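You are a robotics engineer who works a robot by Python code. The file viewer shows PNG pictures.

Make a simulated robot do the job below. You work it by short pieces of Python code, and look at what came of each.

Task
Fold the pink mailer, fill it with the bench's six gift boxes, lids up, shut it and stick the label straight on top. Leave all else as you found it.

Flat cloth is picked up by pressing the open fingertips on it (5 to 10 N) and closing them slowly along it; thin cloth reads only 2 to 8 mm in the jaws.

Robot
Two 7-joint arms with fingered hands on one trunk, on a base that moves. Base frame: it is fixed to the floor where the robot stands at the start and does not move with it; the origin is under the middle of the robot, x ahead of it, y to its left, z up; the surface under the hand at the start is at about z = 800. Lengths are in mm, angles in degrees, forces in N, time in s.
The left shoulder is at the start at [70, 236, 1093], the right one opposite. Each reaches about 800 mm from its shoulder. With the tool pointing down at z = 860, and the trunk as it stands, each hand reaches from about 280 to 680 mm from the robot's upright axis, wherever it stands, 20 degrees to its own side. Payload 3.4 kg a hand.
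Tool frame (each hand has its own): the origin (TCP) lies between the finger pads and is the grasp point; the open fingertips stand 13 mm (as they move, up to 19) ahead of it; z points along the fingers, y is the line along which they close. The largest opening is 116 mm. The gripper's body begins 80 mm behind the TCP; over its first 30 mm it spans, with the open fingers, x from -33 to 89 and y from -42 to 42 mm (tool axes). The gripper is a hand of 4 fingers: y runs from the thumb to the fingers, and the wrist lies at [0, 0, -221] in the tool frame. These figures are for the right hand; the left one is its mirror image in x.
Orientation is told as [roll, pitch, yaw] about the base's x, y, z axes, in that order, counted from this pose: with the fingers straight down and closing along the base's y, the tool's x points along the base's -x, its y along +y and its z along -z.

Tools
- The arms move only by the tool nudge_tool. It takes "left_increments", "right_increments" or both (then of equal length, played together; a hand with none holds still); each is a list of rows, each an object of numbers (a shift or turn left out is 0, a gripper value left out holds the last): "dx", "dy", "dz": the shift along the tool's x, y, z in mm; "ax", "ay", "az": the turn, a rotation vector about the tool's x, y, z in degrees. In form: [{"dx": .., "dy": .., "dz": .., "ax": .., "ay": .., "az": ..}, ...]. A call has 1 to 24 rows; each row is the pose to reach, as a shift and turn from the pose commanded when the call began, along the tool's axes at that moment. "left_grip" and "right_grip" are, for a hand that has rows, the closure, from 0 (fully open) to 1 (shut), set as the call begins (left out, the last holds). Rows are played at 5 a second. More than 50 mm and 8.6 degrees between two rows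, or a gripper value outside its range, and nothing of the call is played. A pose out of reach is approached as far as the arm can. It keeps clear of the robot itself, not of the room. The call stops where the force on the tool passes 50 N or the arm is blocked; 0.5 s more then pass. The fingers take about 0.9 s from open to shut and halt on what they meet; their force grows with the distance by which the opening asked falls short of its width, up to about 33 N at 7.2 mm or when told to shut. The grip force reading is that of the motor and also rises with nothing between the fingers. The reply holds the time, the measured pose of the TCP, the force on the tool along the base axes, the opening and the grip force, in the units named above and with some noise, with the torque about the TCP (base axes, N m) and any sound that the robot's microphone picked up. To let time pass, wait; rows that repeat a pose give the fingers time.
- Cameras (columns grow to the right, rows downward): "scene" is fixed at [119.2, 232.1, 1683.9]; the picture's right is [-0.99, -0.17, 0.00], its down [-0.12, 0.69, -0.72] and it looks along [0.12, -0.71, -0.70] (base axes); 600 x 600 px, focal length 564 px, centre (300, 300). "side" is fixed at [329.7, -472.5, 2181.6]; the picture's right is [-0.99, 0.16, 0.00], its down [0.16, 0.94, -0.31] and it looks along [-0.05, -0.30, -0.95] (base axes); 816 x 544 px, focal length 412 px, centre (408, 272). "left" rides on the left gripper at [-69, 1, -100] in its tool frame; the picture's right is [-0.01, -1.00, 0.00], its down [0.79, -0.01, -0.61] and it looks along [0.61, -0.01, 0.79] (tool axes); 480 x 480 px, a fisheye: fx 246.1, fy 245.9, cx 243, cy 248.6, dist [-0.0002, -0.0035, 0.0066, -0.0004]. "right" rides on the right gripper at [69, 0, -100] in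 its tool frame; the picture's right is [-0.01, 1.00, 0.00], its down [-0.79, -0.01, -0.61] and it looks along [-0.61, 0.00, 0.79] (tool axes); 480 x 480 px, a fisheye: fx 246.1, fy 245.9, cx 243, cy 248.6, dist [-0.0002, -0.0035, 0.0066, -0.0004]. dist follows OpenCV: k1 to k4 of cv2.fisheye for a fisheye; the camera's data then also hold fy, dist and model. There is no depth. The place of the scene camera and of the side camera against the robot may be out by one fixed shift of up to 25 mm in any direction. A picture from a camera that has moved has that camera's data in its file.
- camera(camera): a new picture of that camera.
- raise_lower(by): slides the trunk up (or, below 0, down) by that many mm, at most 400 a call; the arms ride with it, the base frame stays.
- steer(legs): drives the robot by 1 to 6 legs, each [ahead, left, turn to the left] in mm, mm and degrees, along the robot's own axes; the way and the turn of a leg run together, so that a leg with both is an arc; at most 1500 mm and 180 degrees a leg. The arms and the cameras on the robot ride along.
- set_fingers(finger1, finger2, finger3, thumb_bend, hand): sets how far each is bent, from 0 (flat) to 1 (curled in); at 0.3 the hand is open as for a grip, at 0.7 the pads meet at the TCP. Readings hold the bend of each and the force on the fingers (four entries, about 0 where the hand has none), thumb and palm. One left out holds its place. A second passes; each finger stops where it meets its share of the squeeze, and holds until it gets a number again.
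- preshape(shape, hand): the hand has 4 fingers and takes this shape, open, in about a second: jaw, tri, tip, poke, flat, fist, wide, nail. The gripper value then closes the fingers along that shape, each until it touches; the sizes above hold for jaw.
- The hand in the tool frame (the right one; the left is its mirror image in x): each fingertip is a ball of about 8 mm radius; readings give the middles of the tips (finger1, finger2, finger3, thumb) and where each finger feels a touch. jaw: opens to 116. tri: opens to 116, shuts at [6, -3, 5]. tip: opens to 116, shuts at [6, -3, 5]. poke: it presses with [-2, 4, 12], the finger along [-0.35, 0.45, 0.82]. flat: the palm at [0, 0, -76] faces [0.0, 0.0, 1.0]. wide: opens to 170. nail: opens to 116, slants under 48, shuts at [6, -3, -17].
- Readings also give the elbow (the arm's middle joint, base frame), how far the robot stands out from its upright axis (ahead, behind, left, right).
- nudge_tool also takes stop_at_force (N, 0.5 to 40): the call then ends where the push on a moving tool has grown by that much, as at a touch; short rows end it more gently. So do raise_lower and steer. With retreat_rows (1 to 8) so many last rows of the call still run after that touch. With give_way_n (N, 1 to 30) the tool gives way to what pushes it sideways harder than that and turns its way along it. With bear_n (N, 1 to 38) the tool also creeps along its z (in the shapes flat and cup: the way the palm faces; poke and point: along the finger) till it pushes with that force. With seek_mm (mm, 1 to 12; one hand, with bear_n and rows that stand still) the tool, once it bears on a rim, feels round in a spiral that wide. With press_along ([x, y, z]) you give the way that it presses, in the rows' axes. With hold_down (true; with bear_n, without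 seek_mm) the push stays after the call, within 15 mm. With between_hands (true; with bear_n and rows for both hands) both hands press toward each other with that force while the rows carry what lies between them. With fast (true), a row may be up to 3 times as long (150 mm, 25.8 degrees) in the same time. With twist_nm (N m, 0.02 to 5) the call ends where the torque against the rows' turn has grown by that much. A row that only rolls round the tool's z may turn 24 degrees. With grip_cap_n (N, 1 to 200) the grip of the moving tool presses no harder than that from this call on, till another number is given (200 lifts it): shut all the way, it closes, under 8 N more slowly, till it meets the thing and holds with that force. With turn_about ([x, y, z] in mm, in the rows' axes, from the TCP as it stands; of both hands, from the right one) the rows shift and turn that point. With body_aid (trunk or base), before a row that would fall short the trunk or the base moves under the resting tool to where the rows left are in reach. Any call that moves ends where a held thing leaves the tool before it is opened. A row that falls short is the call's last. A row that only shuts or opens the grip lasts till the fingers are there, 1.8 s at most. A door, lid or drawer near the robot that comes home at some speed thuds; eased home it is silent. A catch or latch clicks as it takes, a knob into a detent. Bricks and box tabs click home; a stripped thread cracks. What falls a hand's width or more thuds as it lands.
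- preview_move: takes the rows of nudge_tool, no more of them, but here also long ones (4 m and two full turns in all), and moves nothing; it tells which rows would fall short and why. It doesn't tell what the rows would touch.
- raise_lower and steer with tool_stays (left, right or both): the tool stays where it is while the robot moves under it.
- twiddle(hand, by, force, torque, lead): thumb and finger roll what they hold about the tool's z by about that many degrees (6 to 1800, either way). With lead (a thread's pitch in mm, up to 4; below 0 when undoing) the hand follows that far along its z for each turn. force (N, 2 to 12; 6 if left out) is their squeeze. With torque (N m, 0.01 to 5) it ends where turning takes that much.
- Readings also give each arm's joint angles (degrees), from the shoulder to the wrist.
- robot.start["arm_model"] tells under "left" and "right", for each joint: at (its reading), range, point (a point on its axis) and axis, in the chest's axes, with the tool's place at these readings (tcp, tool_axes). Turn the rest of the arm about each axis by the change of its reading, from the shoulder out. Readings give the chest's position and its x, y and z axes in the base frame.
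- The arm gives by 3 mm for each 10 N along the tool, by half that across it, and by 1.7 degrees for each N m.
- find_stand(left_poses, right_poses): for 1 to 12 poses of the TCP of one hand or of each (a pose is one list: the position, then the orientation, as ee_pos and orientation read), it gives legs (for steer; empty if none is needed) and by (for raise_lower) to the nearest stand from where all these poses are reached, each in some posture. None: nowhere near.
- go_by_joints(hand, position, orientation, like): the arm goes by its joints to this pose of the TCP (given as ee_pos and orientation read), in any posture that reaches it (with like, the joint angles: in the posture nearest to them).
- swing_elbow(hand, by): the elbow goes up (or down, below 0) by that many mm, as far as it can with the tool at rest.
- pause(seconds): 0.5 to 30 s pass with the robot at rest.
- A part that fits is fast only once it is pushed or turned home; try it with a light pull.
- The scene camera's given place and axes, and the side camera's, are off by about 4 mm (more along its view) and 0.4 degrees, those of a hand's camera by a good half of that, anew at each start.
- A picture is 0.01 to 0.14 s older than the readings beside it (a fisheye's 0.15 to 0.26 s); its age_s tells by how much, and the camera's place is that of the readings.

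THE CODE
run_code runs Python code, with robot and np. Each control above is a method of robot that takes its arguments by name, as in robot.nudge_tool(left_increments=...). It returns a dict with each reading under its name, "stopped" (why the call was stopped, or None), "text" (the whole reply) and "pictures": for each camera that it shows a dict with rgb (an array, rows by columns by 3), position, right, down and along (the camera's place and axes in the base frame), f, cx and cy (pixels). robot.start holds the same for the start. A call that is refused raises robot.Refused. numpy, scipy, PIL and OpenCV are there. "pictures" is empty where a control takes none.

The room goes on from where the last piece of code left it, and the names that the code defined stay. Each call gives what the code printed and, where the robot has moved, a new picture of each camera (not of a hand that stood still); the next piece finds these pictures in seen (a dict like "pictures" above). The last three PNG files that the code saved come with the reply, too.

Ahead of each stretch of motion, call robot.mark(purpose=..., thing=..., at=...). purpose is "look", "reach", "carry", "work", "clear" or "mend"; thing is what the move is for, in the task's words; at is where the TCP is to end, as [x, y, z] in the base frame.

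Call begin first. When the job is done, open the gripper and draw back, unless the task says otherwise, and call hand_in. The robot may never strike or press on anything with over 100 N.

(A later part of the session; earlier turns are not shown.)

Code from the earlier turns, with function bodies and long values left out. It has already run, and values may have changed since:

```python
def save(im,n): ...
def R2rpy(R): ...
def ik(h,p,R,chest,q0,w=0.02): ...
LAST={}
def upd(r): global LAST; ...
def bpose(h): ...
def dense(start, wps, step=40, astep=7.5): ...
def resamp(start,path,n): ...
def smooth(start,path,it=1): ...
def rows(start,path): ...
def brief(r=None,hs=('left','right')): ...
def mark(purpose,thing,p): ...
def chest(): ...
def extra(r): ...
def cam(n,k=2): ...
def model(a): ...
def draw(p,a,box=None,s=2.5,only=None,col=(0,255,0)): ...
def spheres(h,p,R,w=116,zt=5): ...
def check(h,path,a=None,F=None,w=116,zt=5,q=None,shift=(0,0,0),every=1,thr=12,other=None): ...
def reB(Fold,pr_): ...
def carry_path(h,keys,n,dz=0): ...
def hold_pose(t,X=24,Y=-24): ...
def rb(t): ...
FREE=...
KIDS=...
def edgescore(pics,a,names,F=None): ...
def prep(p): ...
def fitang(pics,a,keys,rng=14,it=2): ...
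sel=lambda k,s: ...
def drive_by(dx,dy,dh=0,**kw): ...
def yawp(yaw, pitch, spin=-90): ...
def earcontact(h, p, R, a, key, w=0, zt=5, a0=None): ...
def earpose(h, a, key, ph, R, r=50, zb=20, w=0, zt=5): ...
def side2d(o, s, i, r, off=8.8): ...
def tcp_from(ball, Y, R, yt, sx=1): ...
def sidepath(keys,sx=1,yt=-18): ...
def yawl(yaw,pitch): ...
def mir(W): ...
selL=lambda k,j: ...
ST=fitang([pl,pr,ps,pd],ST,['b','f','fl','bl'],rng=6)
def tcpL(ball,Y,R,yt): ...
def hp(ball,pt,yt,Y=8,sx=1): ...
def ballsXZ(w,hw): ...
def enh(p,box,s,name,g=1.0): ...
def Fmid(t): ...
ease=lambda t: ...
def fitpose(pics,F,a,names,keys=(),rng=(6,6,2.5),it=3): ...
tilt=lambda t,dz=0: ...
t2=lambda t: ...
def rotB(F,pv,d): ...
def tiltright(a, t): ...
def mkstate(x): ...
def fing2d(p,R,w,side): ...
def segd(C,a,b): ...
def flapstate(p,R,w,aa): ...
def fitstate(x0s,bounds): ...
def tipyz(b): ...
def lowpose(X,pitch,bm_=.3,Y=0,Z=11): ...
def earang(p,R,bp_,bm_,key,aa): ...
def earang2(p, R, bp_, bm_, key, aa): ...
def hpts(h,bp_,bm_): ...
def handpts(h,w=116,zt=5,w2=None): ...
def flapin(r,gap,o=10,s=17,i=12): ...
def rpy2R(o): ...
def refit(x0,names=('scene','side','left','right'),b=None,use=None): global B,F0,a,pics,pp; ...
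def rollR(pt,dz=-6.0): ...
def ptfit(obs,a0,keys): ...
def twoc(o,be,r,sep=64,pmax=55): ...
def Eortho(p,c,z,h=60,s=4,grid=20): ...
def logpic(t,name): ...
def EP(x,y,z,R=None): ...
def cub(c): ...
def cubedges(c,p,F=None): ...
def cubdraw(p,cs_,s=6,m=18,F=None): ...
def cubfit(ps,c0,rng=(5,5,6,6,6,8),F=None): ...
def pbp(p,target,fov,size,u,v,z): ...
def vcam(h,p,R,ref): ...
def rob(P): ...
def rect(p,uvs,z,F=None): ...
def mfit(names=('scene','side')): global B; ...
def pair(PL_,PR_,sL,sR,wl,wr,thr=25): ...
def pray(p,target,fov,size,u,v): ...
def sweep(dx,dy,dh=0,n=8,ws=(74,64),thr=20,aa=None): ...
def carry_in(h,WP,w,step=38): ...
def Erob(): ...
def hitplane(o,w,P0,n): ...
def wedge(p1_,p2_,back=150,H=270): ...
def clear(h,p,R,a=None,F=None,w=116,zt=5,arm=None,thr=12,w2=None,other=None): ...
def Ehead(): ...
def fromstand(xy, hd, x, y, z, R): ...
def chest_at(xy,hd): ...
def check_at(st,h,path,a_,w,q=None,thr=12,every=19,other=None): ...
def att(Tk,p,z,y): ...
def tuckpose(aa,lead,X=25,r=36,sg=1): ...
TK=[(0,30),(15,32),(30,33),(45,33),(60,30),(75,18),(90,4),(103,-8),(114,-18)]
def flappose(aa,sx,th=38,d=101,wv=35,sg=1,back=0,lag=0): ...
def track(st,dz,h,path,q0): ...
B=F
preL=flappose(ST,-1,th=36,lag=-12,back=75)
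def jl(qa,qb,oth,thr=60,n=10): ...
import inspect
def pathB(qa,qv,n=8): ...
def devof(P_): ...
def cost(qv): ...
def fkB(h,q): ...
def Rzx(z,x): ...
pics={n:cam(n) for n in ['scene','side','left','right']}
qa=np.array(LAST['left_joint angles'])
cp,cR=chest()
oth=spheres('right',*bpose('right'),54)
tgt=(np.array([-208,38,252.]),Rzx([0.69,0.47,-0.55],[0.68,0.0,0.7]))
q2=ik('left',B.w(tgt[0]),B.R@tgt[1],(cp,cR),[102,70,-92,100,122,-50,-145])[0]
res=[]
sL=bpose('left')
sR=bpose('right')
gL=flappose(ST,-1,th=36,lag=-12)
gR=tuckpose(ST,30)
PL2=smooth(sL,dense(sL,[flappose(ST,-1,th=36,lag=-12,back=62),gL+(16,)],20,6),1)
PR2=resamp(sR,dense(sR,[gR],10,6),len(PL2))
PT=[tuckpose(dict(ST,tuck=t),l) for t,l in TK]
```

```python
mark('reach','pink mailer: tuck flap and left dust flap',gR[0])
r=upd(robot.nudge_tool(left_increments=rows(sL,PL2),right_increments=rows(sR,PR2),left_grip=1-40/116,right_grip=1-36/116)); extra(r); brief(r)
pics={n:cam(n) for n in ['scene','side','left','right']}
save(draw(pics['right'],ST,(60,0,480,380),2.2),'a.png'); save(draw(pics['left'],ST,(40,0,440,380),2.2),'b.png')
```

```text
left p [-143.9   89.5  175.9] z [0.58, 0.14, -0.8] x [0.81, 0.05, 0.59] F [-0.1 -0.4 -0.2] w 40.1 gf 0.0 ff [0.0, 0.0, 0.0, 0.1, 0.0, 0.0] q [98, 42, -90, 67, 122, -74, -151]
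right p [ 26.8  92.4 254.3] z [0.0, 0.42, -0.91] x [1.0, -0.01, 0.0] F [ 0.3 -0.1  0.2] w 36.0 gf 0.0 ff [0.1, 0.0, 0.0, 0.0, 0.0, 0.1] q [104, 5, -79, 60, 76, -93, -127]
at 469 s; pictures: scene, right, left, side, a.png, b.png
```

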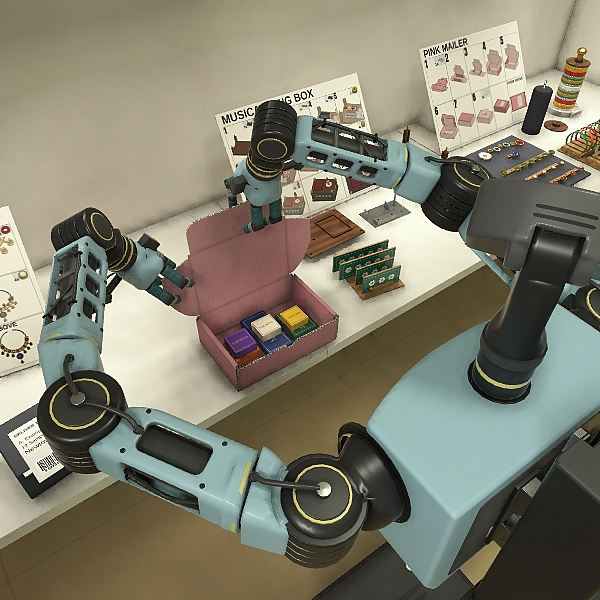

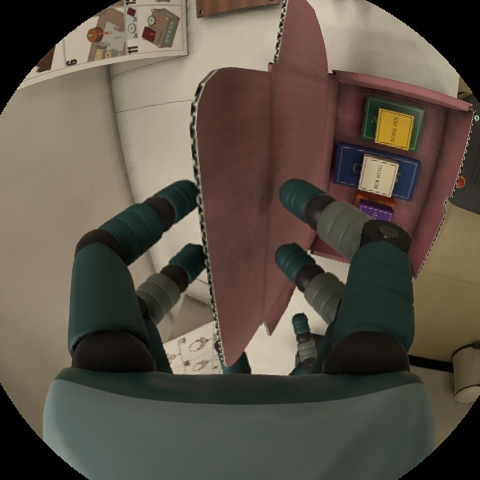

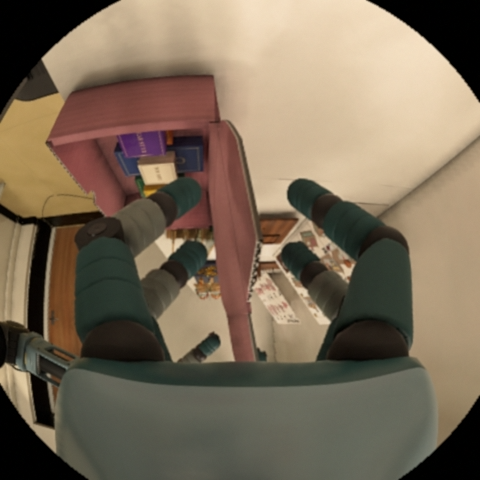

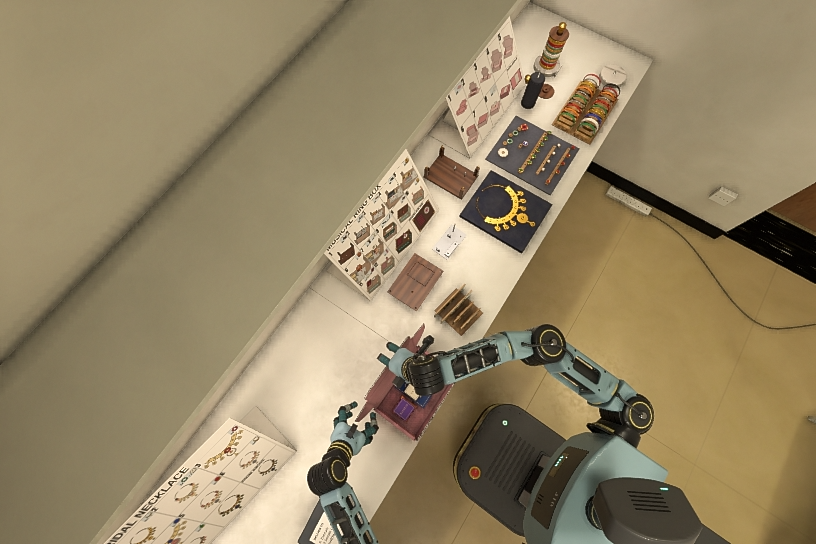

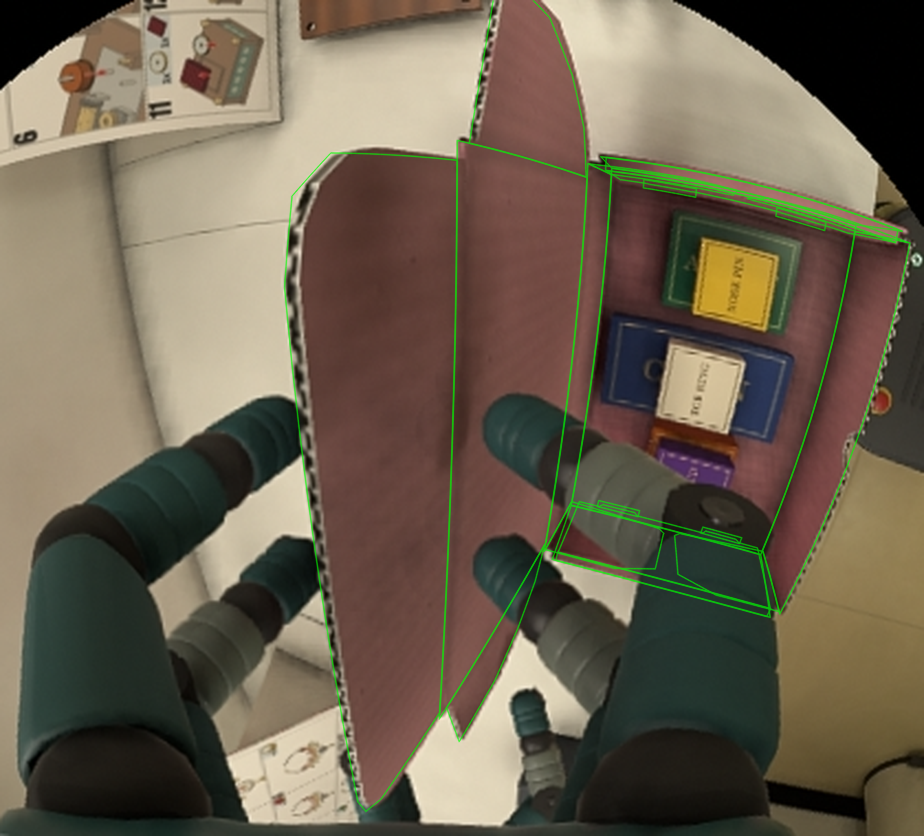

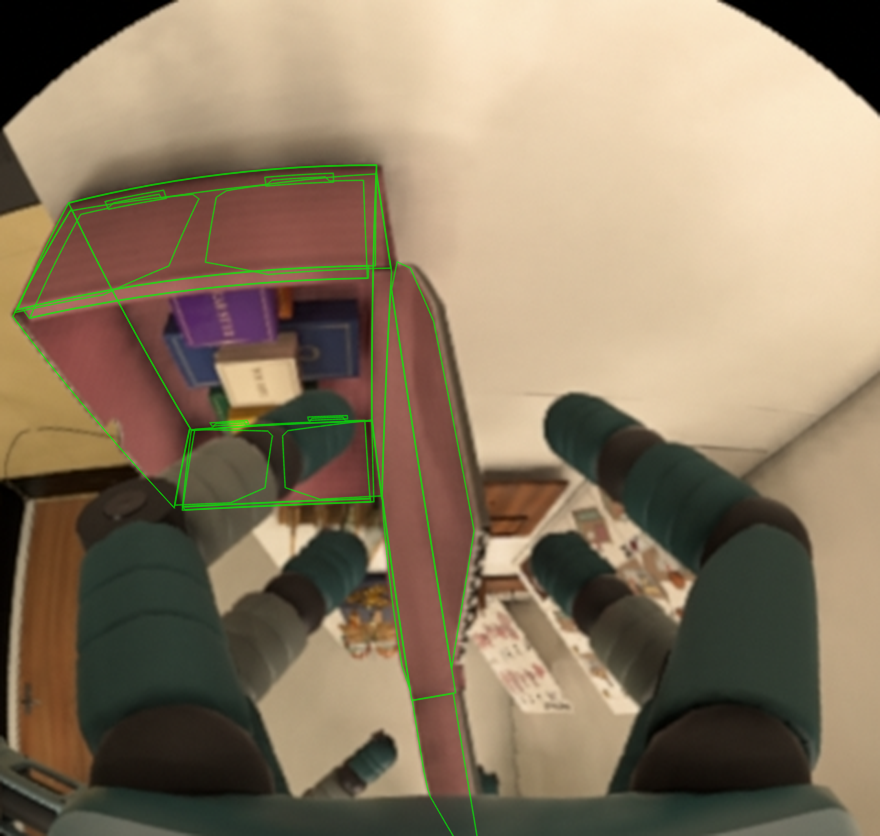

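```python
mark('reach','pink mailer: pinch tuck flap and left dust flap',gR[0])
Z3=[{}]*1
r=upd(robot.nudge_tool(left_increments=[{'dx':0}]*3,right_increments=[{'dx':0}]*3,left_grip=1,right_grip=1,grip_cap_n=25)); extra(r); brief(r)
for h in ('left','right'): print(LAST[h+'_fingertips'],LAST[h+'_bend'],np.array(LAST[h+'_torque'])@B.R)
pics={n:cam(n) for n in ['scene','side','left','right']}
save(draw(pics['right'],ST,(60,0,480,380),2.2),'a.png'); save(draw(pics['left'],ST,(40,0,440,380),2.2),'b.png')
```

```text
>> left_touch: [[-19.1, 2.1, 4.0], [17.9, 1.8, 3.7], [19.3, -1.0, 3.1], [-17.9, -0.5, 2.6]]
  >> right_touch: [[18.0, 1.7, 5.3], [-19.4, 3.2, 5.0], [-18.2, -0.6, 2.4], [18.9, -2.9, 1.6]]
left p [-143.1   89.2  174.6] z [0.58, 0.14, -0.8] x [0.81, 0.05, 0.59] F [ 1.2 -0.1 -0.3] w 0.8 gf 25.1 ff [23.3, 21.5, 21.7, 0.0, 23.4, 0.0] q [98, 41, -90, 67, 122, -74, -151]
right p [ 26.6  92.1 254.1] z [0.0, 0.41, -0.91] x [1.0, -0.0, -0.0] F [-0.6 -0.8 -0.3] w 1.9 gf 25.1 ff [22.9, 22.9, 21.5, 0.0, 23.4, 0.0] q [104, 5, -78, 60, 76, -93, -127]
[[-19.1, 7.8, 4.7], [18.5, 6.1, 3.1], [18.7, -6.4, 4.5], [-18.1, -6.1, 3.1]] [0.71, 0.71, 0.71, 0.72] [-0. -0. -0.]
[[18.6, 5.9, 3.7], [-19.4, 7.6, 2.6], [-18.9, -5.8, 3.6], [19.4, -6.7, 4.6]] [0.71, 0.71, 0.71, 0.73] [-0.1  0.   0.1]
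at 472 s; pictures: scene, right, left, side, a.png, b.png
```

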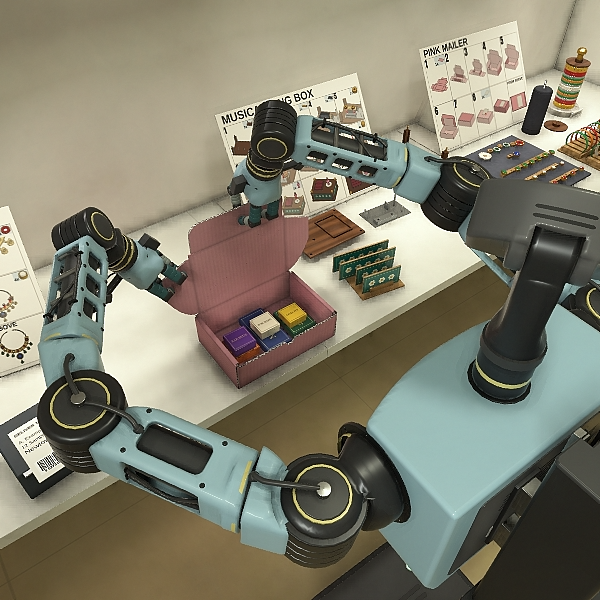

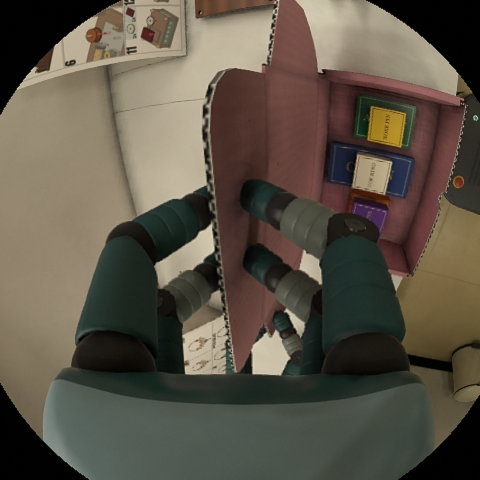

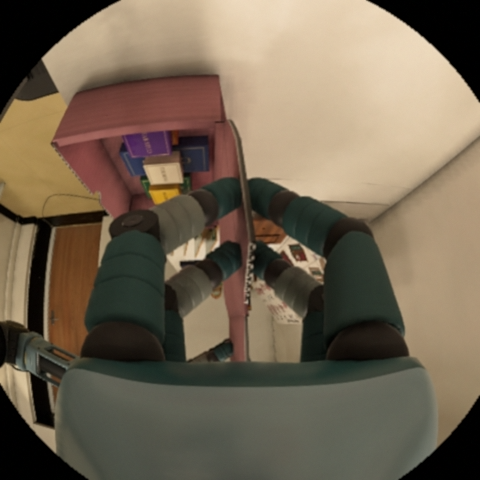

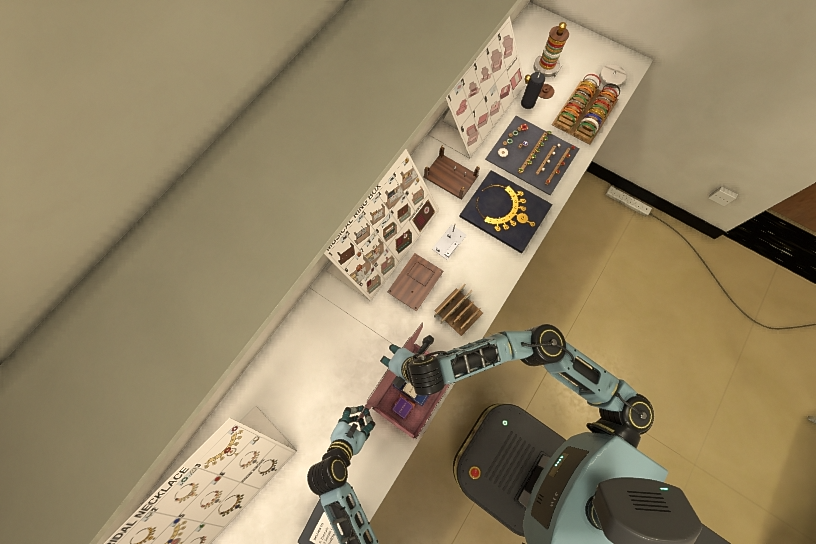

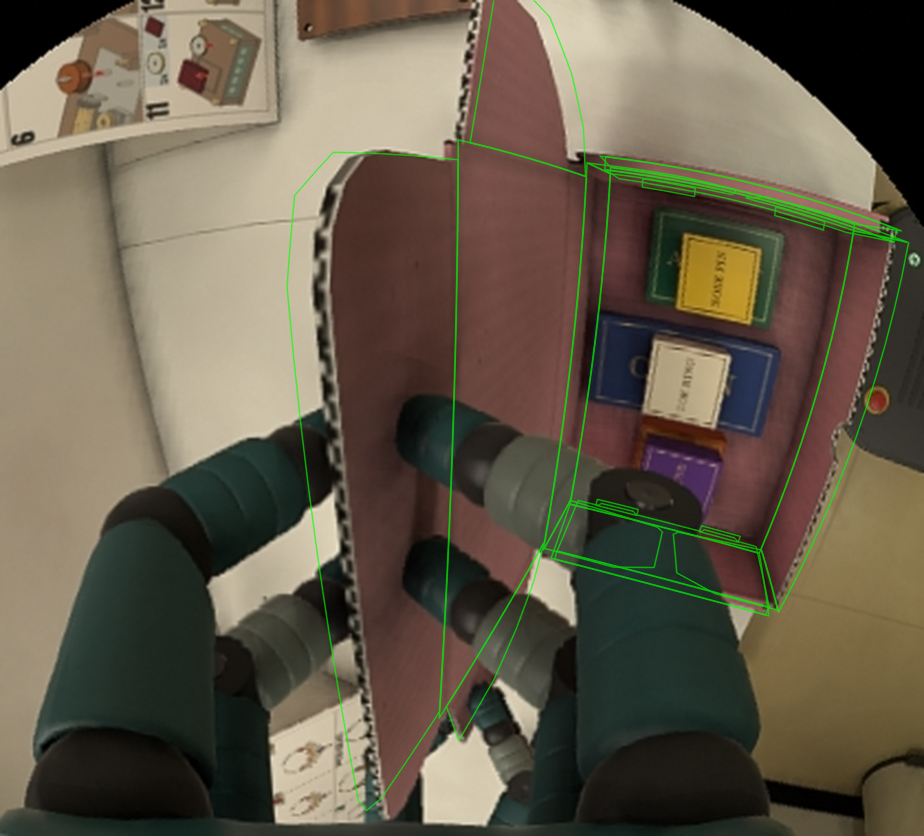

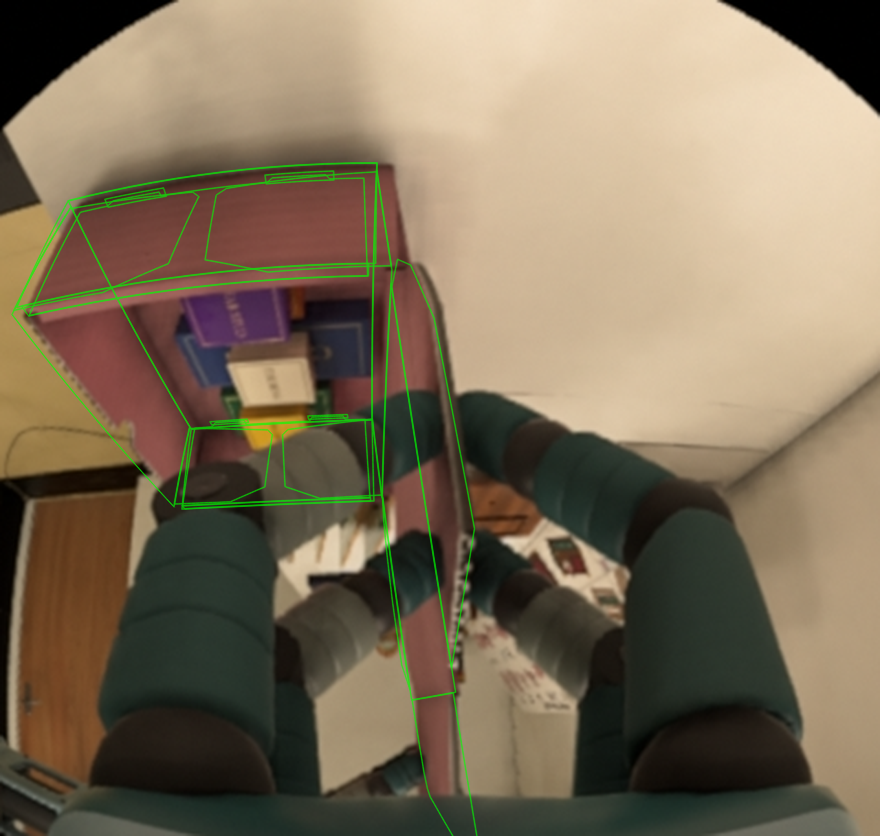

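```python
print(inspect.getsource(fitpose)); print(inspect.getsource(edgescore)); print(KIDS)
a=dict(ST,y=9,tuck=10,dl=12,lid=3,dr=0,tz=0,x=0,tx=0)
KIDS.update({'y':['f','or','ol','base'],'x':['f','or','ol','base'],'tz':['f','or','ol','base'],'tx':['f','or','ol','base']})
a=fitang(list(pics.values()),a,['y','x','tz','lid','tuck','dl','dr'],rng=6,it=3)
save(draw(pics['right'],a,(60,0,480,380),2.2),'a.png'); save(draw(pics['left'],a,(40,0,440,380),2.2),'b.png'); save(draw(pics['scene'],a,(140,180,360,400),4),'c.png')
```

```text
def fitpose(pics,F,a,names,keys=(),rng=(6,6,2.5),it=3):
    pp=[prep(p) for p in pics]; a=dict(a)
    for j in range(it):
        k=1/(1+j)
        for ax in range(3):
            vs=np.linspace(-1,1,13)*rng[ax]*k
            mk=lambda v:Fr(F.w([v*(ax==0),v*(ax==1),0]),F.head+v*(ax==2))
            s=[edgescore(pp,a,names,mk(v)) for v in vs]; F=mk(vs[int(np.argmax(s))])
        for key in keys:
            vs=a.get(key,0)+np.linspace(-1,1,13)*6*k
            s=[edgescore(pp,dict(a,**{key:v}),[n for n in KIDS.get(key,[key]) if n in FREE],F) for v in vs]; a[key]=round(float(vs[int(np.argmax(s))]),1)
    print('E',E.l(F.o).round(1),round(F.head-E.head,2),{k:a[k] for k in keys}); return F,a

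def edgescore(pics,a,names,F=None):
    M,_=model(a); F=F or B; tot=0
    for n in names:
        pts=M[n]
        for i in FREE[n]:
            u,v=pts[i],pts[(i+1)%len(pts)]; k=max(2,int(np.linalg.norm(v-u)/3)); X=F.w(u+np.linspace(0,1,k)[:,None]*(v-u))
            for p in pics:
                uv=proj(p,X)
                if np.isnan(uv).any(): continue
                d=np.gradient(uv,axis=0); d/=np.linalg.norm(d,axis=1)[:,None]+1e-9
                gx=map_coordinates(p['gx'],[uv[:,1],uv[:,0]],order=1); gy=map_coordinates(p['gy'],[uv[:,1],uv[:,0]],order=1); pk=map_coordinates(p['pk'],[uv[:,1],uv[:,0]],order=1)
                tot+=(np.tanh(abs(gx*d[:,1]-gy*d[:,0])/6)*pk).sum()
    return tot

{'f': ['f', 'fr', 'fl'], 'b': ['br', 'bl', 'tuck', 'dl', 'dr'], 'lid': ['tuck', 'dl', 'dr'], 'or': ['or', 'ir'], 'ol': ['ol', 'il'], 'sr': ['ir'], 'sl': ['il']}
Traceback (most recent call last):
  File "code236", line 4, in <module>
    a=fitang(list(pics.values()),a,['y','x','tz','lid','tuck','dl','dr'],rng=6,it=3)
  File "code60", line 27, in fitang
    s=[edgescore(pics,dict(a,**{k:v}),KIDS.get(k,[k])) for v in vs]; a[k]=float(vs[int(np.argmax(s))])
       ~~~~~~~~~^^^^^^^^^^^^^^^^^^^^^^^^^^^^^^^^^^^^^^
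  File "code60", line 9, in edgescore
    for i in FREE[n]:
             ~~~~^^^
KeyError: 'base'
at 472 s; pictures: none, as the robot has not moved
```

```python
print(FREE)
KIDS.update({k:['f','or','ol'] for k in ('x','y','tz','tx')})
a=fitang(list(pics.values()),a,['y','x','tz','lid','tuck','dl','dr'],rng=6,it=3)
save(draw(pics['right'],a,(60,0,480,380),2.2),'a.png'); save(draw(pics['left'],a,(40,0,440,380),2.2),'b.png'); save(draw(pics['scene'],a,(140,180,360,400),4),'c.png')
```

```text
{'f': [1], 'b': [], 'fr': [1, 2, 3], 'fl': [1, 2, 3], 'br': [1, 2, 3], 'bl': [1, 2, 3], 'tuck': [0, 1, 2, 3, 4, 5, 6], 'dl': [0, 1, 2, 3, 4], 'dr': [0, 1, 2, 3, 4], 'lid': [], 'il': [0, 1, 5, 9, 10], 'ir': [0, 1, 5, 9, 10], 'ol': [0, 2], 'or': [0, 2]}
{'y': 8.0, 'x': -1.5, 'tz': -0.5, 'lid': 2.0, 'tuck': 9.5, 'dl': 21.0, 'dr': -2.0}
at 472 s; pictures: a.png, b.png, c.png
```

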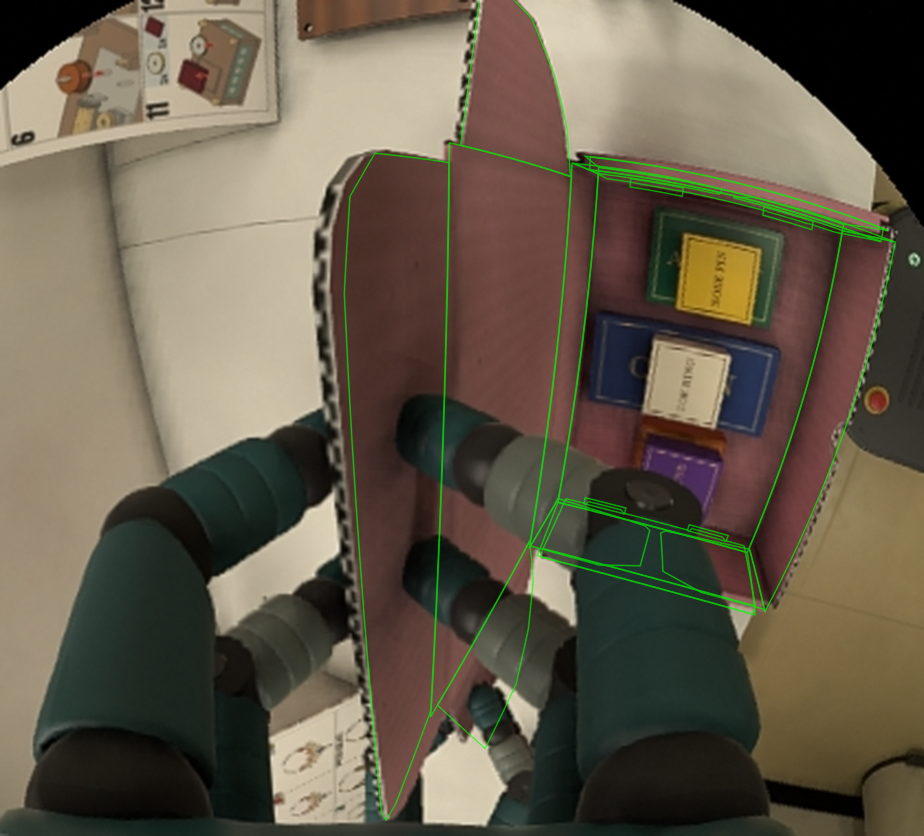

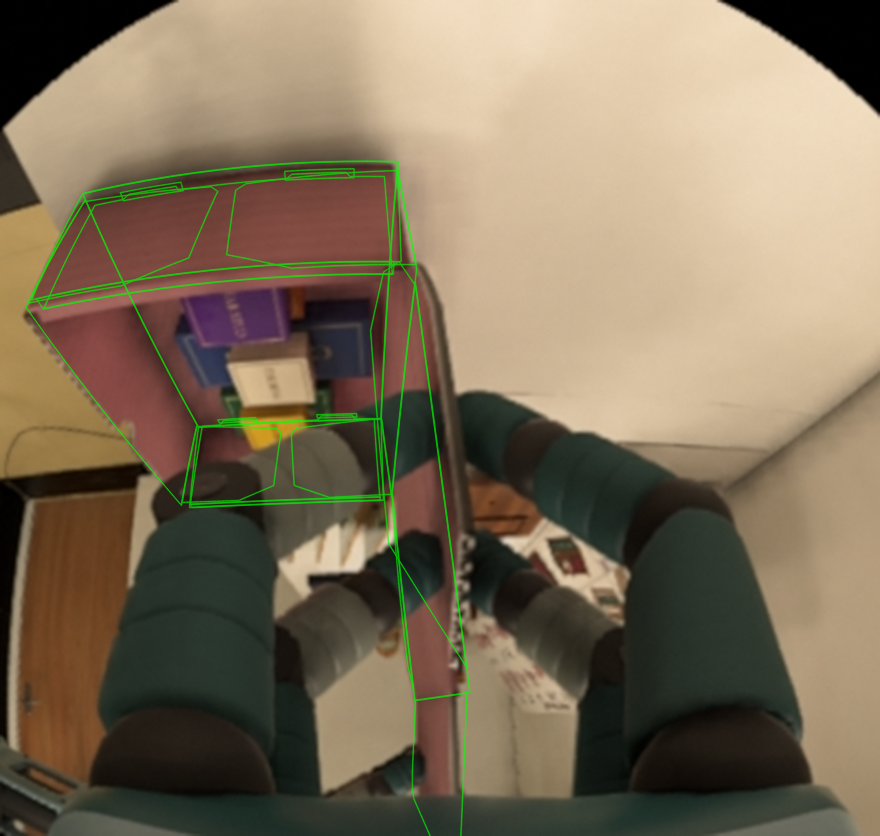

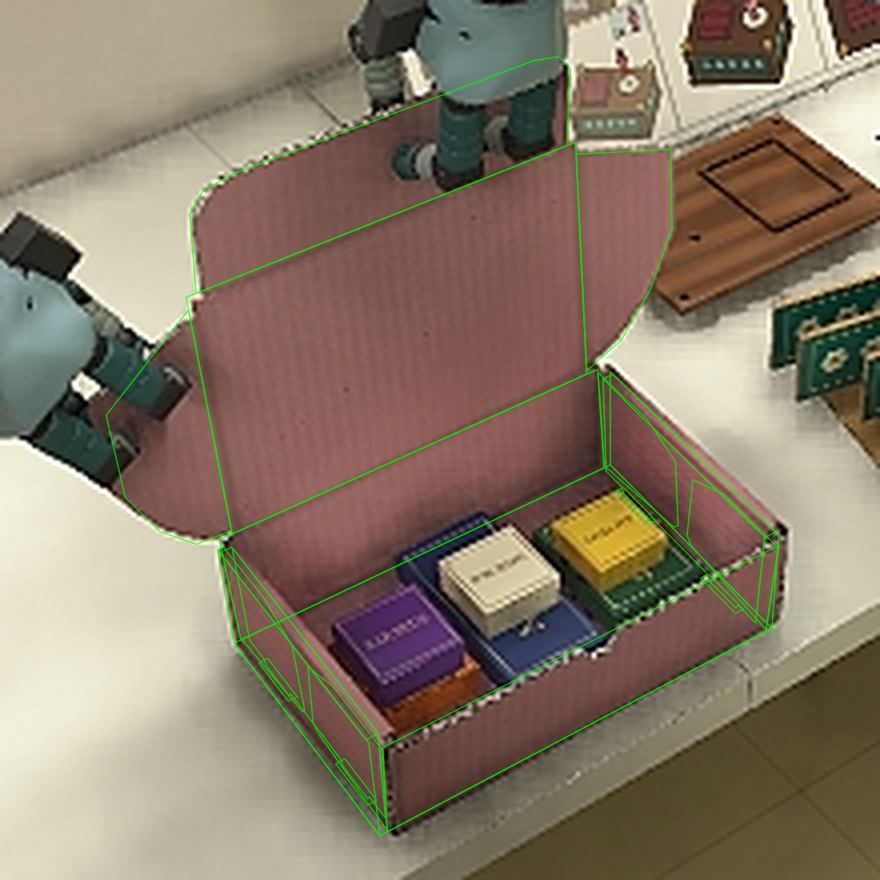

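```python
def tk_path(t0,t1,dt=5):
    ts=np.linspace(t0,t1,int(np.ceil(abs(t1-t0)/dt))+1)[1:]
    return [tuckpose(dict(ST,tuck=t),np.interp(t,*zip(*TK))) for t in ts]
P=tk_path(0,60); mark('work','pink mailer: fold the tuck flap',P[-1][0])
r=upd(robot.nudge_tool(right_increments=rows(gR,P),stop_at_force=22)); extra(r); brief(r)
for h in ('left','right'): print(LAST[h+'_fingertips'],np.array(LAST[h+'_torque'])@B.R)
pics={n:cam(n) for n in ['scene','side','left','right']}
a=dict(ST,y=7,lid=2,tuck=58,dl=6)
save(draw(pics['right'],a,(60,0,480,380),2.2),'a.png'); save(draw(pics['left'],a,(40,0,440,380),2.2),'b.png'); save(draw(pics['scene'],a,(140,180,360,400),4),'c.png')
```

```text
>> left_touch: [[-18.7, 2.1, 4.3], [18.8, 2.2, 4.5], [19.1, -1.2, 3.0], [-17.5, -1.5, 1.8]]
  >> right_touch: [[18.7, 2.0, 5.3], [-19.6, 2.9, 5.2], [-19.2, -1.6, 2.7], [18.8, -3.2, 2.1]]
left p [-142.9   88.8  174.8] z [0.58, 0.14, -0.8] x [0.81, 0.04, 0.59] F [ 1.3 -1.4  1.4] w 1.3 gf 25.2 ff [22.0, 24.9, 21.6, 0.0, 24.2, 0.1] q [98, 42, -90, 68, 122, -73, -151]
right p [ 26.7  56.1 235. ] z [0.0, 1.0, -0.09] x [1.0, -0.0, -0.0] F [-1.5  1.   0.9] w 2.2 gf 24.8 ff [26.2, 23.1, 23.2, 0.1, 25.7, 0.1] q [99, 21, -104, 114, 9, -90, -77]
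[[-19.1, 7.8, 4.7], [18.2, 7.2, 4.2], [18.7, -5.8, 3.1], [-18.8, -5.3, 2.7]] [ 0.1 -0.  -0.1]
[[18.4, 5.9, 2.6], [-18.6, 6.6, 3.5], [-18.3, -7.2, 3.4], [19.4, -6.7, 4.6]] [-0.2  0.1  0. ]
at 475 s; pictures: scene, right, side, a.png, b.png, c.png
```

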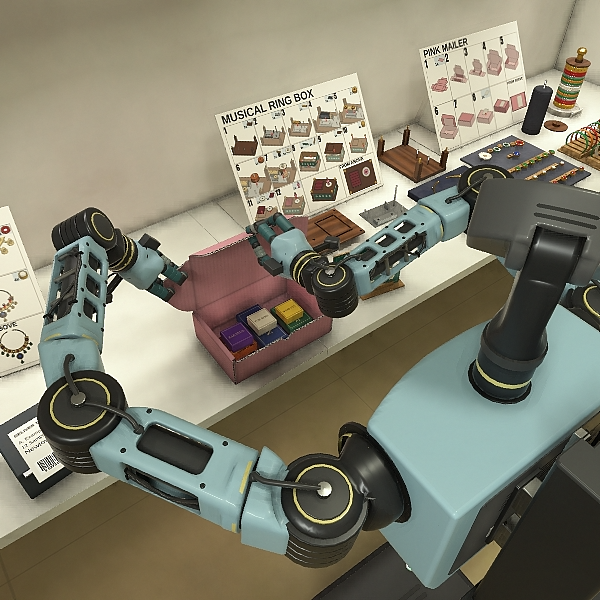

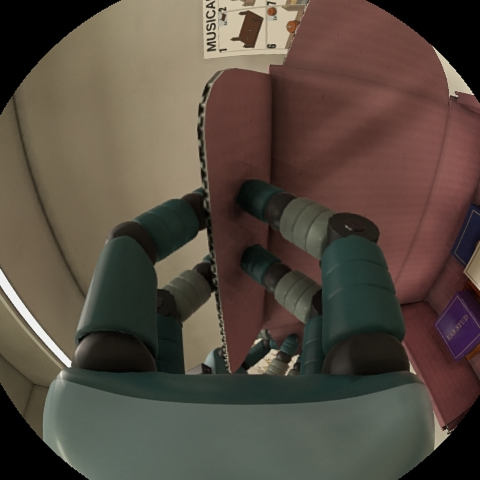

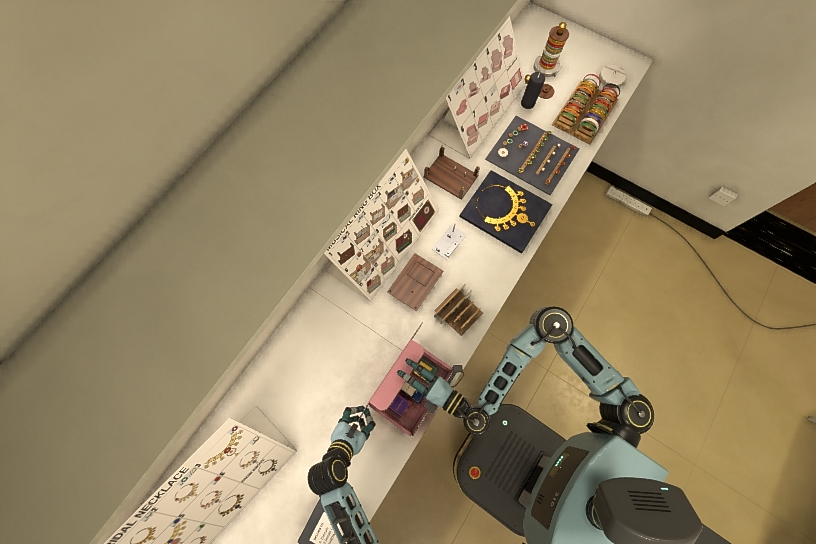

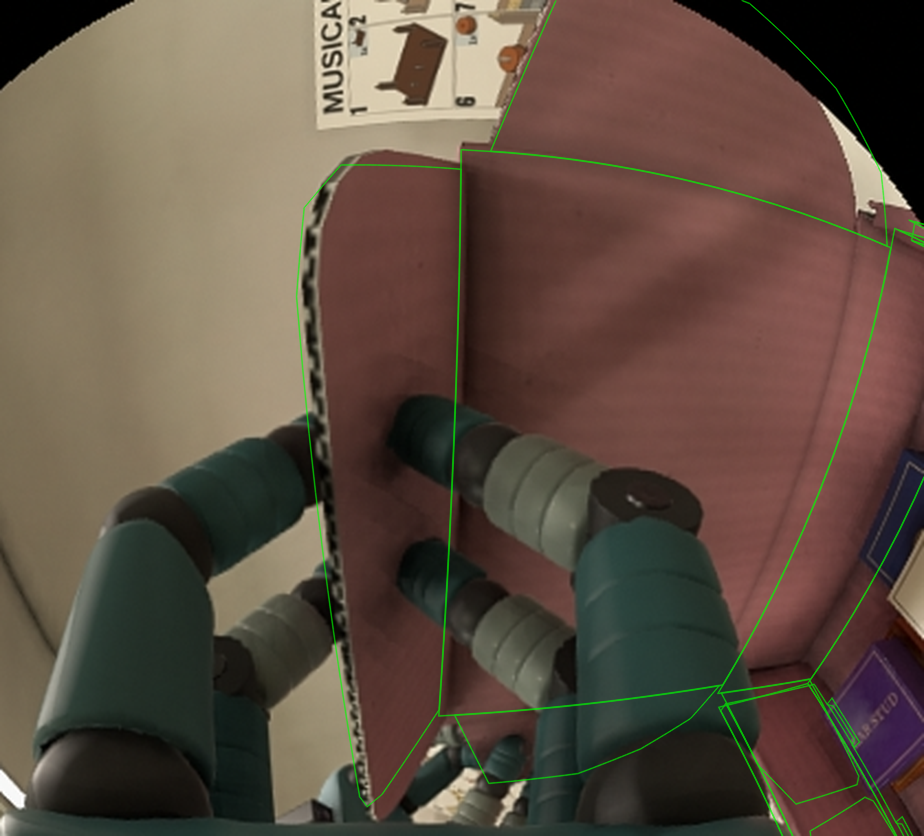

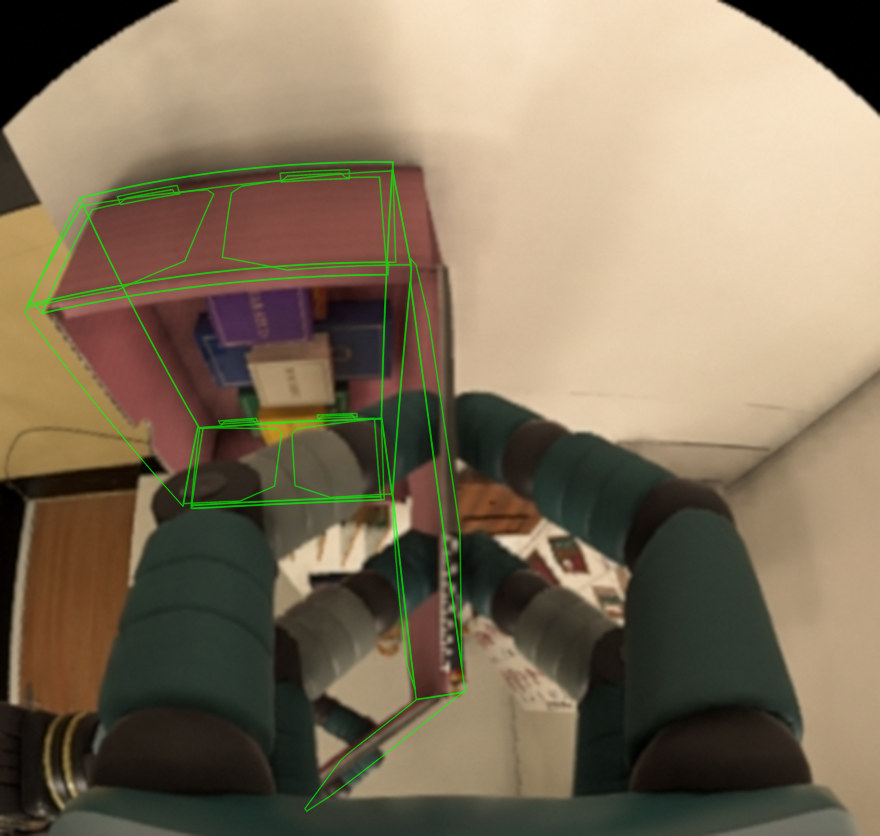

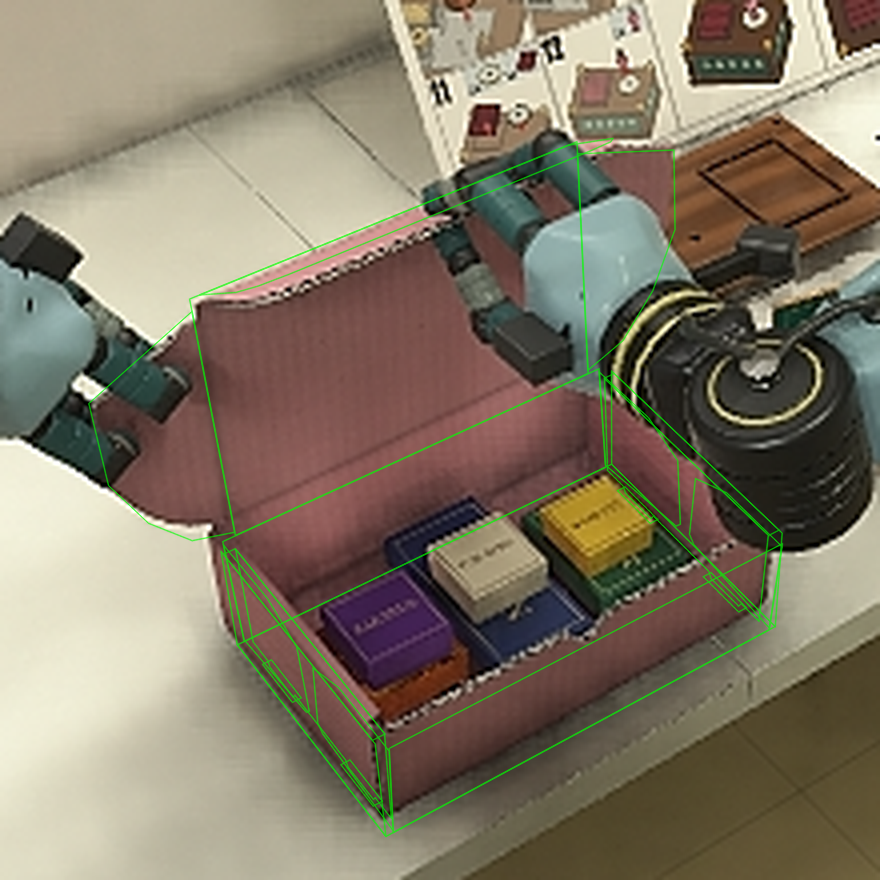

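```python
a=dict(ST,y=19,lid=8,tuck=50,dl=8,dr=0,tz=0,x=0,b=85)
a=fitang(list(pics.values()),a,['y','x','tz','b','lid','tuck','dr'],rng=4,it=3)
save(draw(pics['right'],a,(60,0,480,380),2.2),'a.png'); save(draw(pics['left'],a,(40,0,440,380),2.2),'b.png'); save(draw(pics['scene'],a,(140,180,360,400),4),'c.png')
M,T=model(a); print(M['tuck'].round(1)); print(M['lid'].round(1))
p,R=bpose('right'); tip=p+R@[0,0,3.5]; print('tip in tuck frame',(np.linalg.inv(T['tuck'])@np.r_[tip,1]).round(1))
p,R=bpose('left'); tip=p+R@[0,0,3.5]; print('tip in flap frame',(np.linalg.inv(T['dl'])@np.r_[tip,1]).round(1))
```

```text
{'y': 20.0, 'x': 3.0, 'tz': 0.0, 'b': 86.5, 'lid': 6.5, 'tuck': 56.5, 'dr': -5.5}
[[103.   90.1 215.4]
 [102.   48.7 239.7]
 [ 95.   40.1 244.8]
 [ 81.   37.3 246.4]
 [-75.   37.3 246.4]
 [-89.   40.1 244.8]
 [-96.   48.7 239.7]
 [-97.   90.1 215.4]]
[[ 108.    97.7   70.4]
 [ 108.    90.1  215.4]
 [-102.    90.1  215.4]
 [-102.    97.7   70.4]]
tip in tuck frame [ 23.8 323.1   1.1   1. ]
tip in flap frame [-143.9  243.7   -0.2    1. ]
at 475 s; pictures: a.png, b.png, c.png
```

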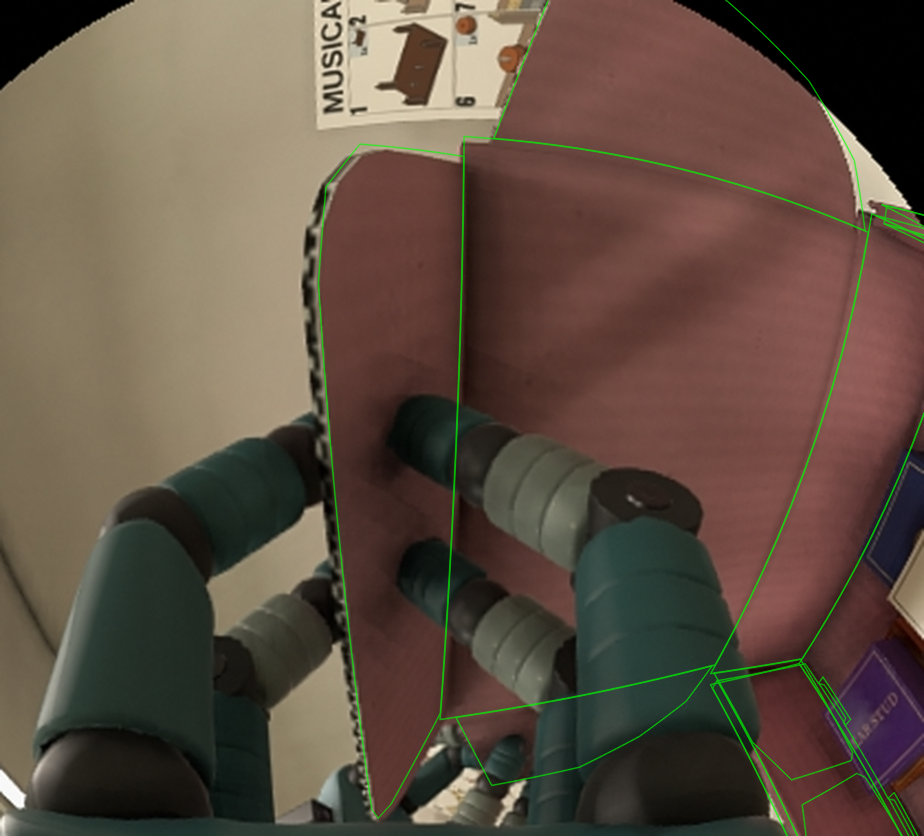

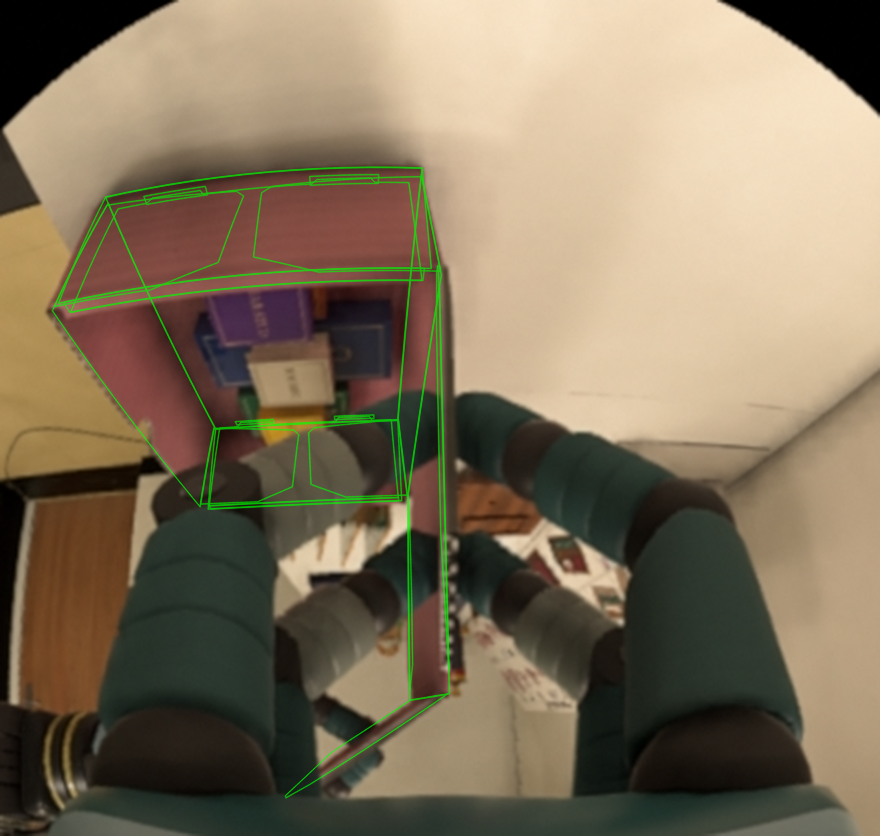

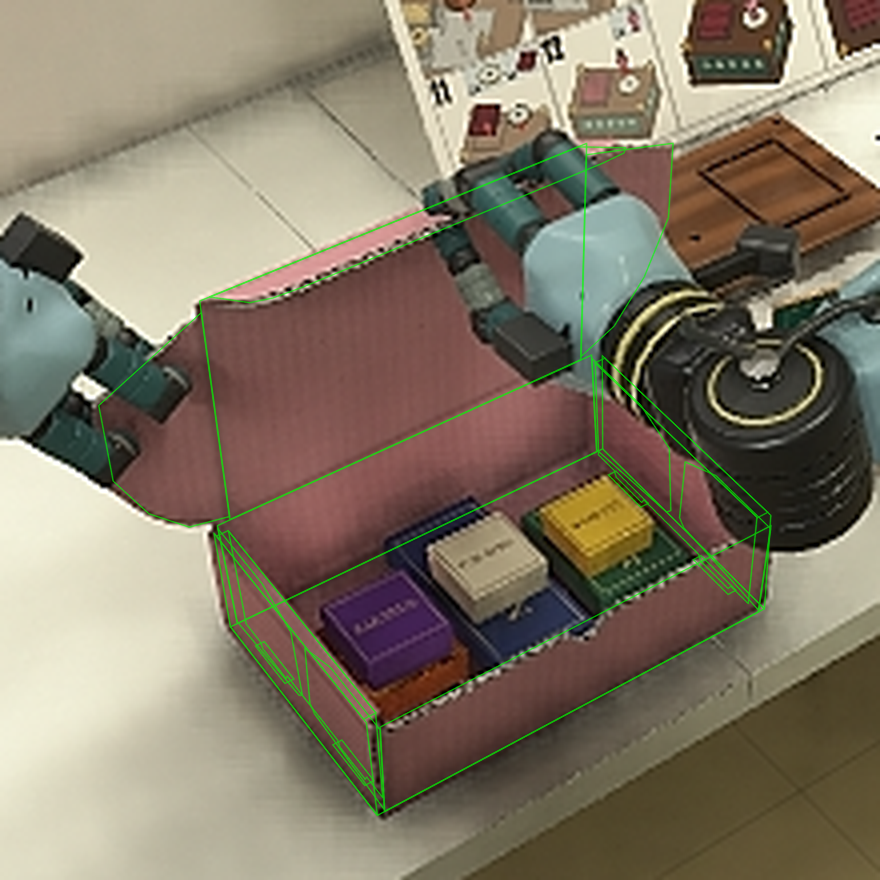

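```python
a0=dict(a,x=1.5,dl=5,dr=0)
TK2=[(56,27),(75,15),(90,4),(103,-6),(116,-16)]
ts=np.linspace(56,116,13)
Pall=[tuckpose(dict(a0,tuck=t),np.interp(t,*zip(*TK2)),X=25,r=37.5) for t in ts]
cmdR=tk_path(0,60)[-1]
print(Pall[0][0],cmdR[0],bpose('right')[0])
off=bpose('right')[0]-Pall[0][0]
P=[(p+off*max(0,1-i/8)+np.array([off[0],0,0])*min(1,i/8),R) for i,(p,R) in enumerate(Pall)][1:]
check('right',P,[dict(a0,tuck=t) for t in ts[1:]],w=3,thr=12,every=2,other=spheres('left',*bpose('left'),3))
print(robot.preview_move(right_increments=rows(bpose('right'),P))['text'][:200])
```

```text
[ 26.5  52.9 235. ] [ 25.   57.6 236. ] [ 26.7  56.1 235. ]
0 [ 27.  54. 232.] [98, 21, -106, 114, 4, -91, -75]  {'fing-tuck': 3, 'tip-tuck': -1}
1 [ 27.  52. 229.] [98, 20, -107, 114, 2, -92, -74]  {'fing-tuck': 3, 'tip-tuck': -1}
2 [ 27.  51. 226.] [97, 20, -109, 113, -1, -93, -72]  {'fing-tuck': 4, 'tip-tuck': 0}
3 [ 27.  50. 222.] [96, 19, -110, 113, -4, -94, -71]  {'fing-tuck': 4, 'tip-tuck': 0}
4 [ 27.  49. 219.] [96, 19, -111, 113, -6, -94, -70]  {'fing-tuck': 5, 'tip-tuck': 0}
5 [ 27.  48. 216.] [95, 18, -112, 112, -8, -95, -69]  {'fing-tuck': 6, 'tip-tuck': 1}
6 [ 27.  48. 212.] [95, 18, -113, 111, -9, -96, -69]  {'fing-tuck': 7, 'tip-tuck': 1}
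7 [ 27.  48. 209.] [94, 17, -114, 111, -11, -96, -68]  {'fing-tuck': 7, 'tip-tuck': 1}
8 [ 27.  49. 205.] [94, 17, -115, 110, -13, -97, -67]  {'fing-tuck': 6, 'tip-tuck': 1}
9 [ 27.  50. 202.] [93, 16, -116, 109, -14, -97, -66]  {'fing-tuck': 6, 'tip-tuck': 1}
10 [ 27.  51. 199.] [93, 16, -117, 108, -16, -97, -65]  {'fing-tuck': 5, 'tip-tuck': 0}
11 [ 27.  52. 196.] [92, 15, -118, 107, -17, -98, -64]  {'fing-tuck': 4, 'tip-tuck': 0}
every row is in reach
right fingertips at the last pose, as now bent (base frame): [[307.0, -586.0, 991.0], [334.0, -559.0, 991.0], [332.0, -558.0, 1004.0], [306.0, -585.0, 1004.0]]
at 475 s; pictures: scene, side
```

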